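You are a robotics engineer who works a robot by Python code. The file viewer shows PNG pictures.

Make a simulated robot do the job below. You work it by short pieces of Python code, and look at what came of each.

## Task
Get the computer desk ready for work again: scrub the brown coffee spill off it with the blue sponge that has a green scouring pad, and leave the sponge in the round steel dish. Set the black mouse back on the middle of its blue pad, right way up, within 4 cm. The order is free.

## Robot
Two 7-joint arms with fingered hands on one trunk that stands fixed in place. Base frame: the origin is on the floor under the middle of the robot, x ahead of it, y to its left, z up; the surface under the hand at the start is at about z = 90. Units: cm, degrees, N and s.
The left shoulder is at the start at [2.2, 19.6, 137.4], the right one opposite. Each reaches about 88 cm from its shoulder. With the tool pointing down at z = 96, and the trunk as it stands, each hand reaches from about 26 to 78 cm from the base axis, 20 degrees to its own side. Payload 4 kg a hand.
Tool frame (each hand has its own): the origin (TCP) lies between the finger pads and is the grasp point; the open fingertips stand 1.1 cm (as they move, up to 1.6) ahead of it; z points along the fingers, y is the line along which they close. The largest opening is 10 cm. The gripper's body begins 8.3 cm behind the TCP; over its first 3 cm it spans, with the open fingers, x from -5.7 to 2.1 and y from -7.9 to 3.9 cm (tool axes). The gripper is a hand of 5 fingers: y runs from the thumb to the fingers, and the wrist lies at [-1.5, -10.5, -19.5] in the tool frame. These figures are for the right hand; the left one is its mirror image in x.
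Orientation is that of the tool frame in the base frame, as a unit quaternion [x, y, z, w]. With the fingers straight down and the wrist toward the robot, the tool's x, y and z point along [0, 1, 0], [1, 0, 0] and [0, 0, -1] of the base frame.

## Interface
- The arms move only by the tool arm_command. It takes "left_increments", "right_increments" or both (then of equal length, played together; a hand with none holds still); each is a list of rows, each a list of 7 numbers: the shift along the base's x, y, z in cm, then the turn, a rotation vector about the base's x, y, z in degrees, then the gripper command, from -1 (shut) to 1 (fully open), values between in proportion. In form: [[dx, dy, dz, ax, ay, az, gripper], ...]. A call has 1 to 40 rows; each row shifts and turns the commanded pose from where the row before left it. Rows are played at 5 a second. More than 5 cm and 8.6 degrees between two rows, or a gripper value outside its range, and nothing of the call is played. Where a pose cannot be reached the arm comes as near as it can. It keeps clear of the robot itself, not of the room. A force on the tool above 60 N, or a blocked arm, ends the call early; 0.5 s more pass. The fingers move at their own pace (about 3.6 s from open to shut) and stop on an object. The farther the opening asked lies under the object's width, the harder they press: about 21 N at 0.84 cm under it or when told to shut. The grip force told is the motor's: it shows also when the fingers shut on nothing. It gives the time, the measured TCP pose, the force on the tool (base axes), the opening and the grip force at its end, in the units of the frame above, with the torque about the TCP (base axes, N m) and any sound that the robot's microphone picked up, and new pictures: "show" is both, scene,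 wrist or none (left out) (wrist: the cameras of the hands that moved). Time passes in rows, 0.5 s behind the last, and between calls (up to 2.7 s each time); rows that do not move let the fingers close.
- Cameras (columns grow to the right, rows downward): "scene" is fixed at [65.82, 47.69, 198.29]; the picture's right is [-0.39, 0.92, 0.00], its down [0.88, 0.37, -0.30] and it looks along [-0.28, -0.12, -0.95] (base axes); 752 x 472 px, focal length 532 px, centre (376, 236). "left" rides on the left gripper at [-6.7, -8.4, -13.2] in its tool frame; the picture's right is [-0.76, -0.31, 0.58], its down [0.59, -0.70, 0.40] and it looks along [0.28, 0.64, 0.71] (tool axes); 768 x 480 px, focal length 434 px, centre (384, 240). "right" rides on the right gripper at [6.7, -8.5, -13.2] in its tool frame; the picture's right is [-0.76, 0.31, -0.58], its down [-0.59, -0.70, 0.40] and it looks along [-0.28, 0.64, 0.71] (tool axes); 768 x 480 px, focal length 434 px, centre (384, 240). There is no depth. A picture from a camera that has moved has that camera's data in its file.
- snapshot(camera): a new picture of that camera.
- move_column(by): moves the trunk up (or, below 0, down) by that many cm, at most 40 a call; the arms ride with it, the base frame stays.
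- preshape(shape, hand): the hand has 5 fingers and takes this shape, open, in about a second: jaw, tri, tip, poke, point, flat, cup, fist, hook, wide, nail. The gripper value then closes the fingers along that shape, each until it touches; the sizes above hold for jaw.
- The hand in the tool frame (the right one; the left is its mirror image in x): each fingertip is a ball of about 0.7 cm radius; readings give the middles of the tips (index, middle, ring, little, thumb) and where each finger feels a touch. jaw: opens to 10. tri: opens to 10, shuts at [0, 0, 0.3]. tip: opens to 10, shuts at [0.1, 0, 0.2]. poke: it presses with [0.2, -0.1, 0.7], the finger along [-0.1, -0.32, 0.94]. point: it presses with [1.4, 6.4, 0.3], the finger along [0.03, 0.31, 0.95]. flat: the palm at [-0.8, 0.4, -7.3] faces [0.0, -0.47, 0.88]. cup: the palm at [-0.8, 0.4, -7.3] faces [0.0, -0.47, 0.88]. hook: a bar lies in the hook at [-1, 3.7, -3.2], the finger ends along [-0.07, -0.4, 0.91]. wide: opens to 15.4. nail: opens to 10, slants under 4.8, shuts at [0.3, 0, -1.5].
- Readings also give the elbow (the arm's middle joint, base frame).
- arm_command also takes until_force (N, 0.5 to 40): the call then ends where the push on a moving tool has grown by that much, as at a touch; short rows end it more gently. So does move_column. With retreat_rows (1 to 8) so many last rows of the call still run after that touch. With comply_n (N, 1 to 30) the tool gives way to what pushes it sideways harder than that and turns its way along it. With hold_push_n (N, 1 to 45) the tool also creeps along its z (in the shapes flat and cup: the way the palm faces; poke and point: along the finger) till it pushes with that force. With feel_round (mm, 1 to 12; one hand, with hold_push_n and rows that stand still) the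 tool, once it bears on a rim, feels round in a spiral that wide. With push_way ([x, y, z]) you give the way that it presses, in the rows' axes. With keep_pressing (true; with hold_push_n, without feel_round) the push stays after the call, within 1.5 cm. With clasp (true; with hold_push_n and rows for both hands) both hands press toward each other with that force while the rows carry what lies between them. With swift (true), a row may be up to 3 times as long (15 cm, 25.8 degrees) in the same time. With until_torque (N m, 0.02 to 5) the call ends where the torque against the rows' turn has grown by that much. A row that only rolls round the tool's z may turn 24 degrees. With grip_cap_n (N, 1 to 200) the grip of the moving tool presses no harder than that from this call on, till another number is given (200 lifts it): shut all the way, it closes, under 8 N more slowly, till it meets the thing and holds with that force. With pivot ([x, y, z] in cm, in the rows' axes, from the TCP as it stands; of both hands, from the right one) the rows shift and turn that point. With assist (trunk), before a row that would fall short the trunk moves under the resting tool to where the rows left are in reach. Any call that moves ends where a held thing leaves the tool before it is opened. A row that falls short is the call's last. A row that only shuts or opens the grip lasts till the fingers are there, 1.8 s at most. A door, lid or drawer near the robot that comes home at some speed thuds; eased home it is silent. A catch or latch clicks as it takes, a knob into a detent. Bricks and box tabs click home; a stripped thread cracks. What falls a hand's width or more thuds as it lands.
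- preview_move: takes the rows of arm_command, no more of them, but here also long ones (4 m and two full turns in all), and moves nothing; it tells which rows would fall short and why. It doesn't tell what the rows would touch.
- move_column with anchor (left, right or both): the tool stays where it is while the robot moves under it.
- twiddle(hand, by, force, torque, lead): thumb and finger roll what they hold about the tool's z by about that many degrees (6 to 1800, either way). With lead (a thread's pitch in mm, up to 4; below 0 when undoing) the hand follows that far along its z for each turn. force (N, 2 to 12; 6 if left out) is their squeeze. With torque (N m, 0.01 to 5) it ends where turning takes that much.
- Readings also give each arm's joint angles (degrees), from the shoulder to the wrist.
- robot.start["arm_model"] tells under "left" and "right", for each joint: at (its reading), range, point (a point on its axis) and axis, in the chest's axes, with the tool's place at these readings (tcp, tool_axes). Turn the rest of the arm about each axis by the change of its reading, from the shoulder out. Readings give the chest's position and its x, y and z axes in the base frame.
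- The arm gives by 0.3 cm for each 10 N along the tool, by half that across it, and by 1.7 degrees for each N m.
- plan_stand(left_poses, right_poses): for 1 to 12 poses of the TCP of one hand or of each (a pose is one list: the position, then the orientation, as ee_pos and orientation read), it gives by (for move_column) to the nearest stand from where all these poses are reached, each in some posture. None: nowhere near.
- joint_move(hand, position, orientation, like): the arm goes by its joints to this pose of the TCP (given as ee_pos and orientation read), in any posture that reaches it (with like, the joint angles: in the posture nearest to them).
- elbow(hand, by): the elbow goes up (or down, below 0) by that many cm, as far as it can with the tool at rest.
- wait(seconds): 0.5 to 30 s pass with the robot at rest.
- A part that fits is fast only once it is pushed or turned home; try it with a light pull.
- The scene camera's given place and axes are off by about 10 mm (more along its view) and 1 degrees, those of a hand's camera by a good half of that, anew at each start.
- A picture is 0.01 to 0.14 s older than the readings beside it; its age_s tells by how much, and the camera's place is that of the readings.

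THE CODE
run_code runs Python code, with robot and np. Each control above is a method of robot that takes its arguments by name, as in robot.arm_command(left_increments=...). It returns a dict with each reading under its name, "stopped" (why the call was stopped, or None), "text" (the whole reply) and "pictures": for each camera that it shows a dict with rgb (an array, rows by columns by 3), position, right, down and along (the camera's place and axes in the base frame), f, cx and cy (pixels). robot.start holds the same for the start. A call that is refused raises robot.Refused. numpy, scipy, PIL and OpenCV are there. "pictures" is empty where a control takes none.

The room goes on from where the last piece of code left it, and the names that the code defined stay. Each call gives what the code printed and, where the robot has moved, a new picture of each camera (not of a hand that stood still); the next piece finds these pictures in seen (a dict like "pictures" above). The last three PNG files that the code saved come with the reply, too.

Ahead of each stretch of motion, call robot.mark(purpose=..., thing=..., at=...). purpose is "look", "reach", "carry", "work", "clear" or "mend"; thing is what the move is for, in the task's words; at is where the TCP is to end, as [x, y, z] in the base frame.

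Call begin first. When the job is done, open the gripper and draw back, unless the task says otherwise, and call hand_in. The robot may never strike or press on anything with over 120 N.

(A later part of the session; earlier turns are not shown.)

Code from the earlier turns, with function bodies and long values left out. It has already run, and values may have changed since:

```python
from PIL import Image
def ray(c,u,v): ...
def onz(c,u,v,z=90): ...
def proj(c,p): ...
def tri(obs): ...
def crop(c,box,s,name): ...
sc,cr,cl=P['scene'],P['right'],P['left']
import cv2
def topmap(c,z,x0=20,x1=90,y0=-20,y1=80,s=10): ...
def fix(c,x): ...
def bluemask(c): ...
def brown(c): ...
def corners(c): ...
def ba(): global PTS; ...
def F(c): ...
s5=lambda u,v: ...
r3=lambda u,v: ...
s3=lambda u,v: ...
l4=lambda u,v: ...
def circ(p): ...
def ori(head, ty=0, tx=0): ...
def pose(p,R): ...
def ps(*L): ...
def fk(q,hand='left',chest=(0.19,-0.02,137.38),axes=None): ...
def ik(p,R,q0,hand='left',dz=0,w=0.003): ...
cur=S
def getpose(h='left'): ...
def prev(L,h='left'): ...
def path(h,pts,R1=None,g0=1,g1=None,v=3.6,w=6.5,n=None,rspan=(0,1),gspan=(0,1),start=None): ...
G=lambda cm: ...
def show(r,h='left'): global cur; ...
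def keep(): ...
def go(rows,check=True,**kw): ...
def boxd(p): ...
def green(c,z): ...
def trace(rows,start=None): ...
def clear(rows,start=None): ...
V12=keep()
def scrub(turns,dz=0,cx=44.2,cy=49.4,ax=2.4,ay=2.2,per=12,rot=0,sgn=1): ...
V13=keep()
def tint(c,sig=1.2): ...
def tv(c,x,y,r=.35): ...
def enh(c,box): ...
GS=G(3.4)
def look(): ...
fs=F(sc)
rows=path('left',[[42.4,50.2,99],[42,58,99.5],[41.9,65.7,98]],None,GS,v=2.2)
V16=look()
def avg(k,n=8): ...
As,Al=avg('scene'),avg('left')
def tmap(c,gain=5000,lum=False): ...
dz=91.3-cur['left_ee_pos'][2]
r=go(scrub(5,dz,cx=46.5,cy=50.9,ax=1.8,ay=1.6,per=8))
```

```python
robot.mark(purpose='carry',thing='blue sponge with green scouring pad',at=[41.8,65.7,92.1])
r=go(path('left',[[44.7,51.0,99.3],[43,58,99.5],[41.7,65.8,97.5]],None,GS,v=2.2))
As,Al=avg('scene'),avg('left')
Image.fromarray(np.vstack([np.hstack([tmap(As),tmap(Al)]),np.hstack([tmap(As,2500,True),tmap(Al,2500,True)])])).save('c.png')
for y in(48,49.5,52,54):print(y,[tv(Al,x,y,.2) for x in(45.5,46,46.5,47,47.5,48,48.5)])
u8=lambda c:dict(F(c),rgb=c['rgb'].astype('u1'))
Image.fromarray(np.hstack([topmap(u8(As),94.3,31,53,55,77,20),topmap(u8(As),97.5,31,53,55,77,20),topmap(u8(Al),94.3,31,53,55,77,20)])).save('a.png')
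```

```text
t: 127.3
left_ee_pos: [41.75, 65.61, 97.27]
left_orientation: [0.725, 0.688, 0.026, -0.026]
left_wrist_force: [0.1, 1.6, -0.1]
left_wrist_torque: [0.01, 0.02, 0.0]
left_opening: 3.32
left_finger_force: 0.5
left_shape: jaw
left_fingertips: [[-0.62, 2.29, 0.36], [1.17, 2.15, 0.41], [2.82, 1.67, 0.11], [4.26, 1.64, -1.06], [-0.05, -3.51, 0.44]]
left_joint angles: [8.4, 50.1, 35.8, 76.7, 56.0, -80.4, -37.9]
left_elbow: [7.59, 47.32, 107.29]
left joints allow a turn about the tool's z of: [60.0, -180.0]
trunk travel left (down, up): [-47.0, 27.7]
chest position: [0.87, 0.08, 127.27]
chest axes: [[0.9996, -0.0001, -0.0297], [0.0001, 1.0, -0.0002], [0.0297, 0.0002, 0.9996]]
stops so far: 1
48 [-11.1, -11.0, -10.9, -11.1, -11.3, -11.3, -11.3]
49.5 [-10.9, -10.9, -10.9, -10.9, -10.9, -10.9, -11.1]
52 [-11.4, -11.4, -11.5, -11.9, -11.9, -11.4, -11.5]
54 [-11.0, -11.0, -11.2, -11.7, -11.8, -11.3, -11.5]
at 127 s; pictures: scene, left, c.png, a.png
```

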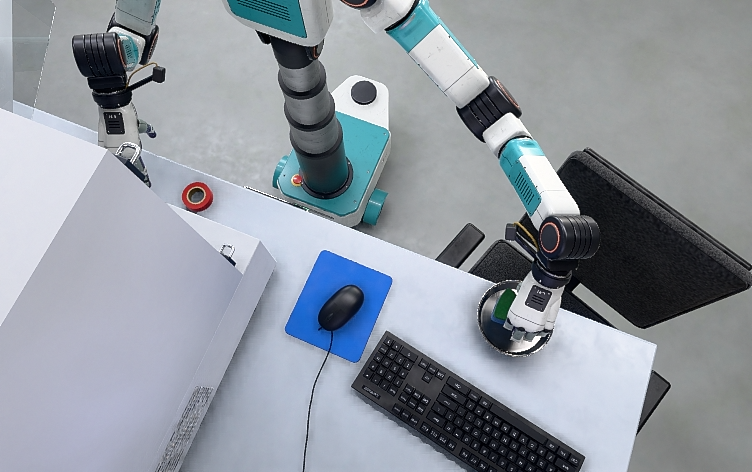

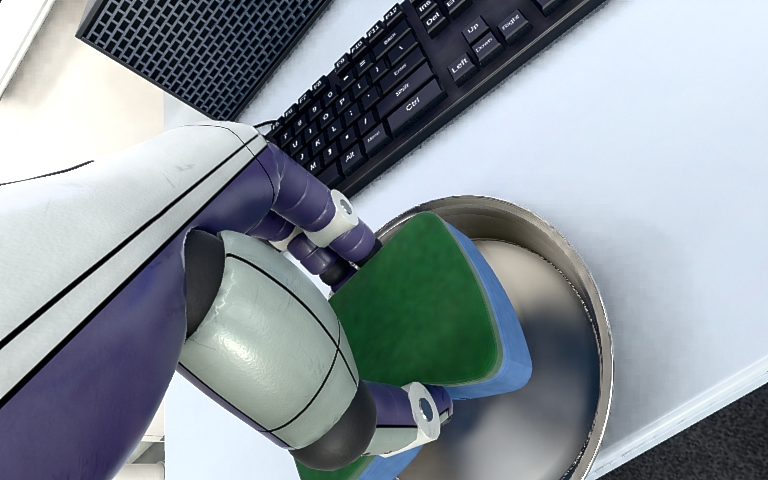

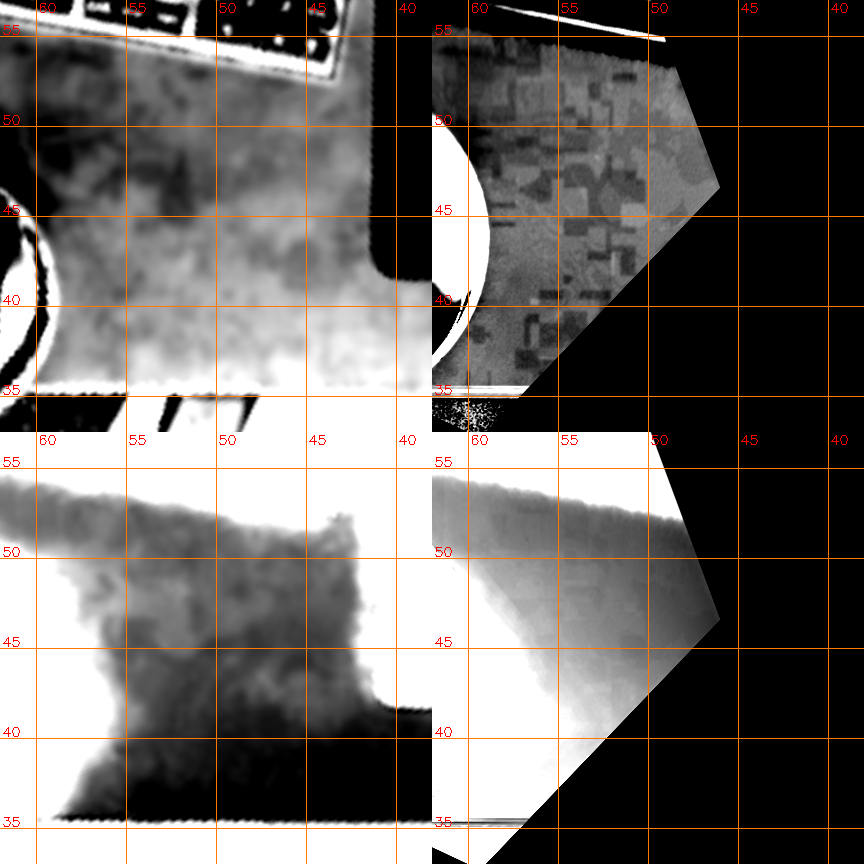

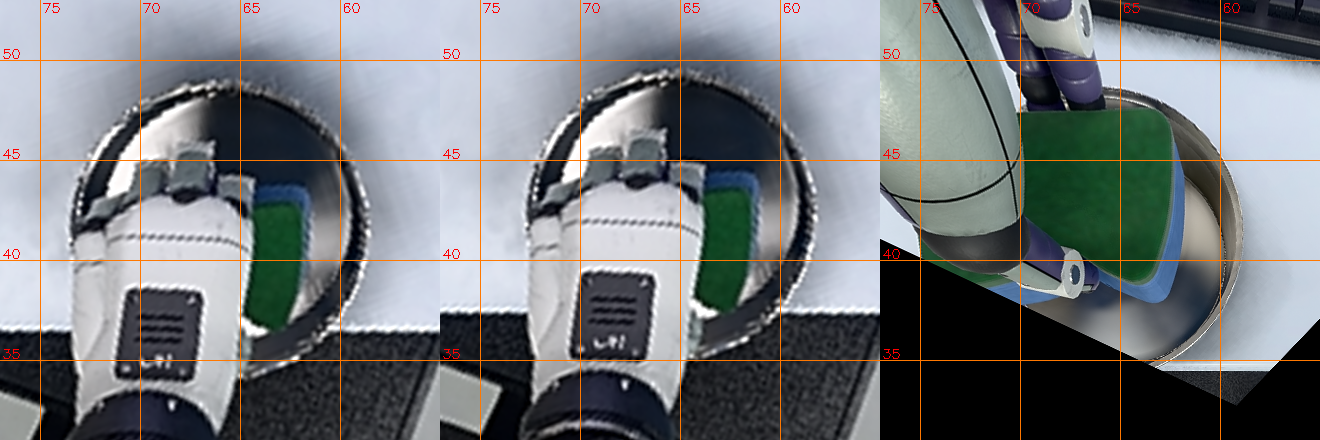

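```python
r=go(path('left',[[41.95,65.45,91.95]],None,GS,v=1.2),until_force=4)
assert cur['left_ee_pos'][2]<92.5
robot.mark(purpose='clear',thing='blue sponge with green scouring pad',at=[38,52,110])
r=go([[0,0,0,0,0,0,G(7.4)]]*2,check=False)
```

```text
t: 130.0
left_ee_pos: [41.92, 65.52, 93.14]
left_orientation: [0.725, 0.688, 0.026, -0.026]
left_wrist_force: [0.2, 0.0, 2.1]
left_wrist_torque: [0.01, 0.05, 0.03]
left_opening: 3.33
left_finger_force: 0.4
left_shape: jaw
left_fingertips: [[-0.62, 2.29, 0.36], [1.17, 2.15, 0.41], [2.82, 1.67, 0.11], [4.26, 1.64, -1.06], [-0.05, -3.51, 0.44]]
left_joint angles: [7.8, 47.6, 34.5, 73.7, 55.2, -76.0, -40.7]
left_elbow: [7.67, 46.05, 105.51]
left joints allow a turn about the tool's z of: [50.0, -170.0]
trunk travel left (down, up): [-47.0, 27.7]
chest position: [0.85, 0.04, 127.27]
chest axes: [[0.9996, -0.0001, -0.0295], [0.0001, 1.0, 0.0001], [0.0295, -0.0001, 0.9996]]
stops so far: 1
stopped in row 6 (left hand): the force on the tool changed by as much as was asked; the commanded pose now lies on the row's line, as far along as the tool got
Traceback (most recent call last):
  File "code52", line 3, in <module>
    assert cur['left_ee_pos'][2]<92.5
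           ^^^^^^^^^^^^^^^^^^^^^^^^^^
AssertionError
at 130 s; pictures: scene, left
```

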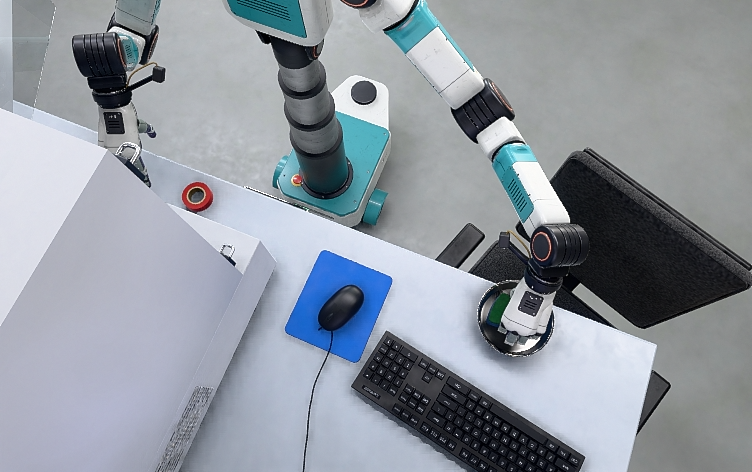

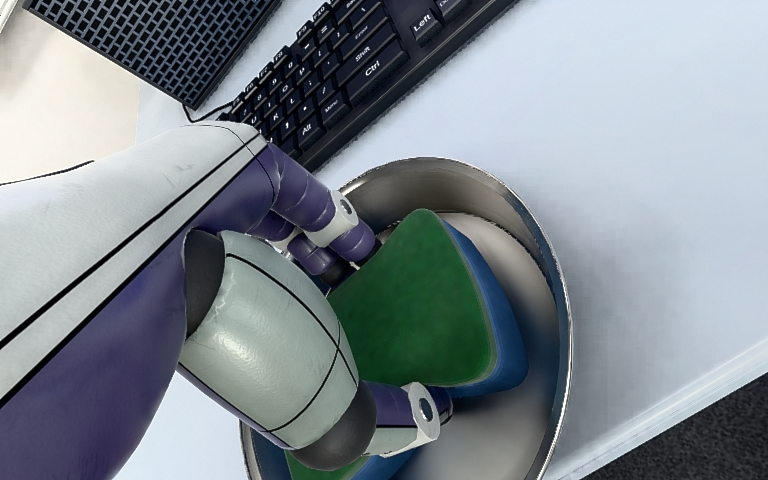

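```python
for z in(91,91.6):print('floor',z,circ([onz(fs,*s3(*p),z) for p in[(305,866),(403,965),(375,893),(240,890),(378,1030)]]),circ([onz(F(cl),*l4(*p),z) for p in[(403,955),(460,912),(530,897),(600,905),(640,925)]]))
robot.mark(purpose='clear',thing='blue sponge with green scouring pad',at=[36,54,107])
r=go([[0,0,0,0,0,0,G(7.6)]],check=False)
assert cur['left_opening']>7
r=go(path('left',[[41.9,65.5,99],[41.5,65,104],[36,54,107]],None,G(7.6),1,v=2.4,gspan=(.35,.7)))
```

```text
floor 91 (array([41.2 , 66.34]), np.float64(6.27)) (array([41.29, 66.59]), np.float64(6.93))
floor 91.6 (array([41.34, 66.23]), np.float64(6.24)) (array([41.11, 66.25]), np.float64(6.83))
t: 131.2
left_ee_pos: [41.92, 65.51, 93.04]
left_orientation: [0.725, 0.688, 0.026, -0.026]
left_wrist_force: [-0.3, 0.0, 0.0]
left_mean force: [-0.16, -0.13, 0.65]
left_wrist_torque: [-0.02, -0.04, 0.01]
left_opening: 7.26
left_finger_force: 0.0
left_shape: jaw
left_fingertips: [[-0.57, 4.49, 0.29], [1.13, 4.5, 0.41], [2.66, 4.6, -0.05], [4.21, 4.29, -1.63], [-0.03, -4.53, 0.3]]
left_joint angles: [7.7, 47.5, 34.6, 73.6, 55.2, -75.9, -40.8]
left_elbow: [7.85, 46.02, 105.59]
left joints allow a turn about the tool's z of: [50.0, -170.0]
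trunk travel left (down, up): [-47.0, 27.7]
chest position: [0.86, 0.07, 127.27]
chest axes: [[0.9996, -0.0001, -0.0297], [0.0001, 1.0, -0.0001], [0.0297, 0.0001, 0.9996]]
stops so far: 1
t: 134.2
left_ee_pos: [35.83, 53.95, 107.06]
left_orientation: [0.725, 0.688, 0.027, -0.026]
left_wrist_force: [0.6, -0.2, 0.0]
left_wrist_torque: [-0.02, -0.01, 0.01]
left_opening: 10.0
left_finger_force: 0.1
left_shape: jaw
left_fingertips: [[-0.59, 5.61, -0.03], [1.03, 5.66, 0.38], [2.76, 5.75, 0.06], [4.3, 5.3, -2.15], [0.06, -5.82, 0.29]]
left_joint angles: [-1.7, 46.1, 47.7, 113.1, 58.0, -99.9, -16.2]
left_elbow: [3.7, 45.86, 105.03]
left joints allow a turn about the tool's z of: [100.0, -70.0]
trunk travel left (down, up): [-47.0, 27.7]
chest position: [0.86, 0.07, 127.27]
chest axes: [[0.9996, -0.0001, -0.0296], [0.0001, 1.0, -0.0001], [0.0296, 0.0001, 0.9996]]
stops so far: 1
at 134 s; pictures: scene, left
```

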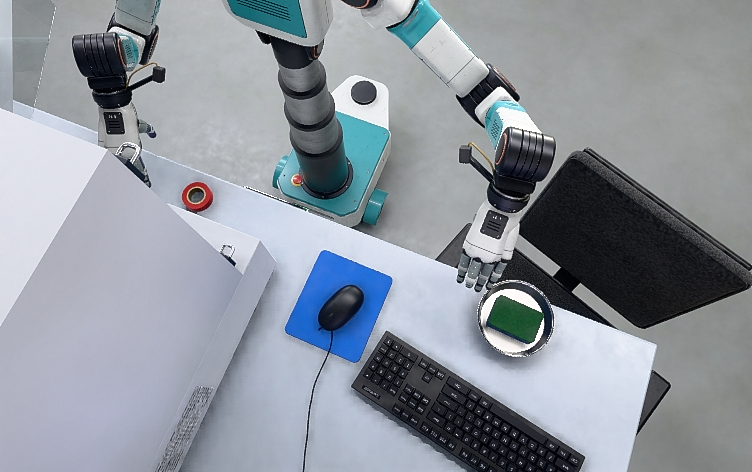

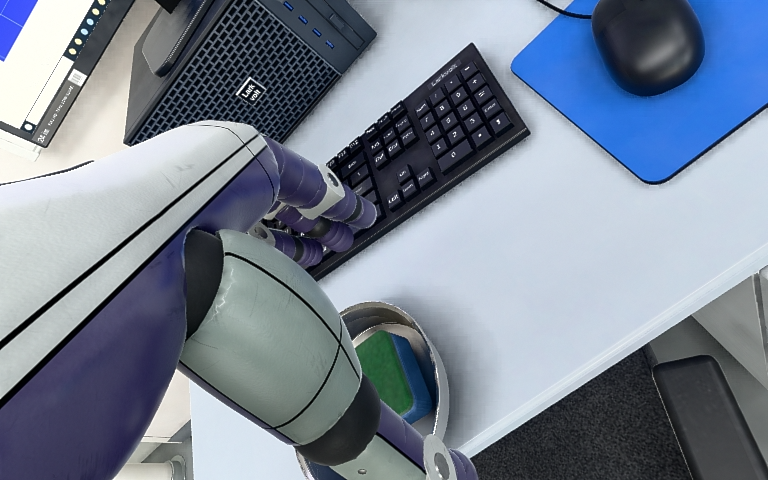

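```python
As,Al=avg('scene'),avg('left')
m=(As['rgb'][...,2]<115).astype('u1');m[:275]=0;m[340:]=0;m[:,:310]=0;m[:,372:]=0
m=cv2.morphologyEx(m,cv2.MORPH_OPEN,np.ones((5,5),'u1'));k=max(cv2.findContours(m,cv2.RETR_EXTERNAL,cv2.CHAIN_APPROX_NONE)[0],key=cv2.contourArea)[:,0]
rc=cv2.minAreaRect(np.array([onz(fs,*q,91.2)[:2] for q in k]).astype('f4'))
pc=np.mean([onz(fs,*q,90.4)[:2] for q in corners(u8(As)).values()],0);pc0=np.mean([onz(fs,*q,90.4)[:2] for q in corners(fs).values()],0)
print(rc,pc,pc0,np.linalg.norm(rc[0]-pc))
Image.fromarray(np.hstack([tmap(As),tmap(Al)])).save('c.png')
Image.fromarray(np.clip(np.abs(As['rgb']-sc['rgb'])*3,0,255).astype('u1')).save('a.png')
crop(u8(As),(270,240,570,390),4,'b.png')
```

```text
((51.97887420654297, 33.417396545410156), (5.920537948608398, 11.02128791809082), 67.72683715820312) [51.19 32.69] [51.28 32.64] 1.0699740991903586
at 134 s; pictures: c.png, a.png, b.png
```

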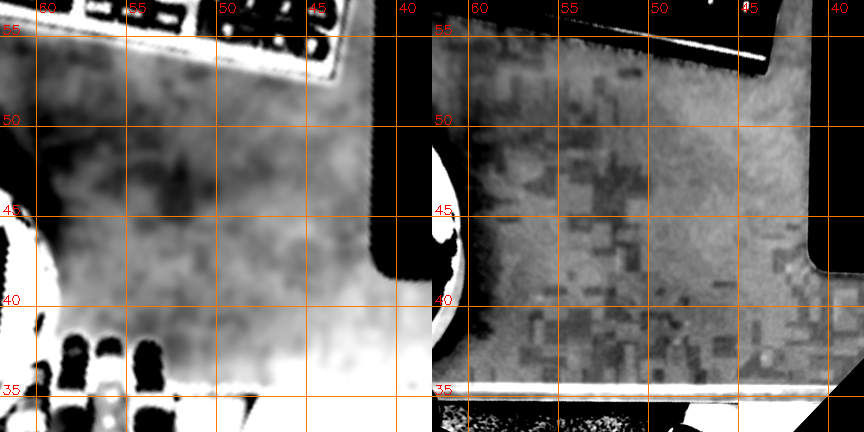

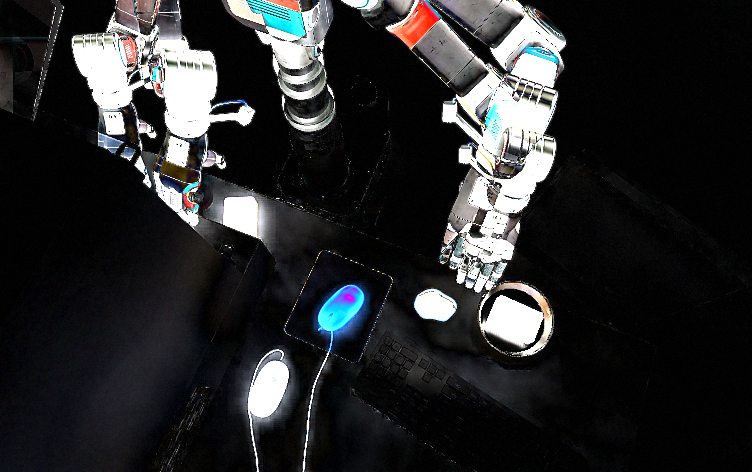

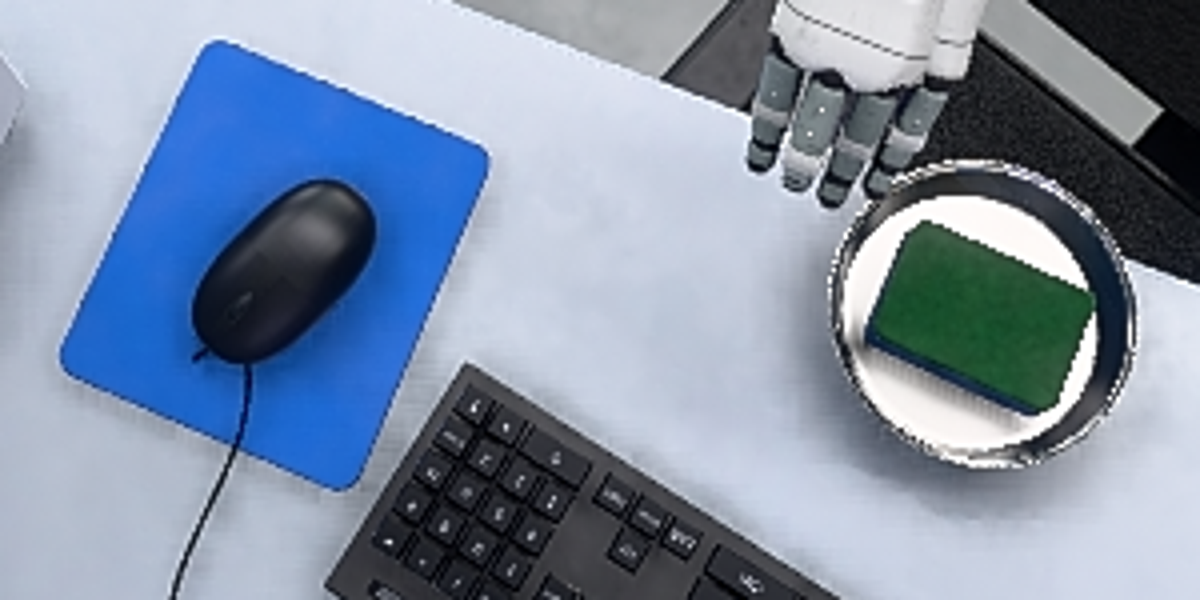

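Request:
hand_in()

```text
Handed in.
```

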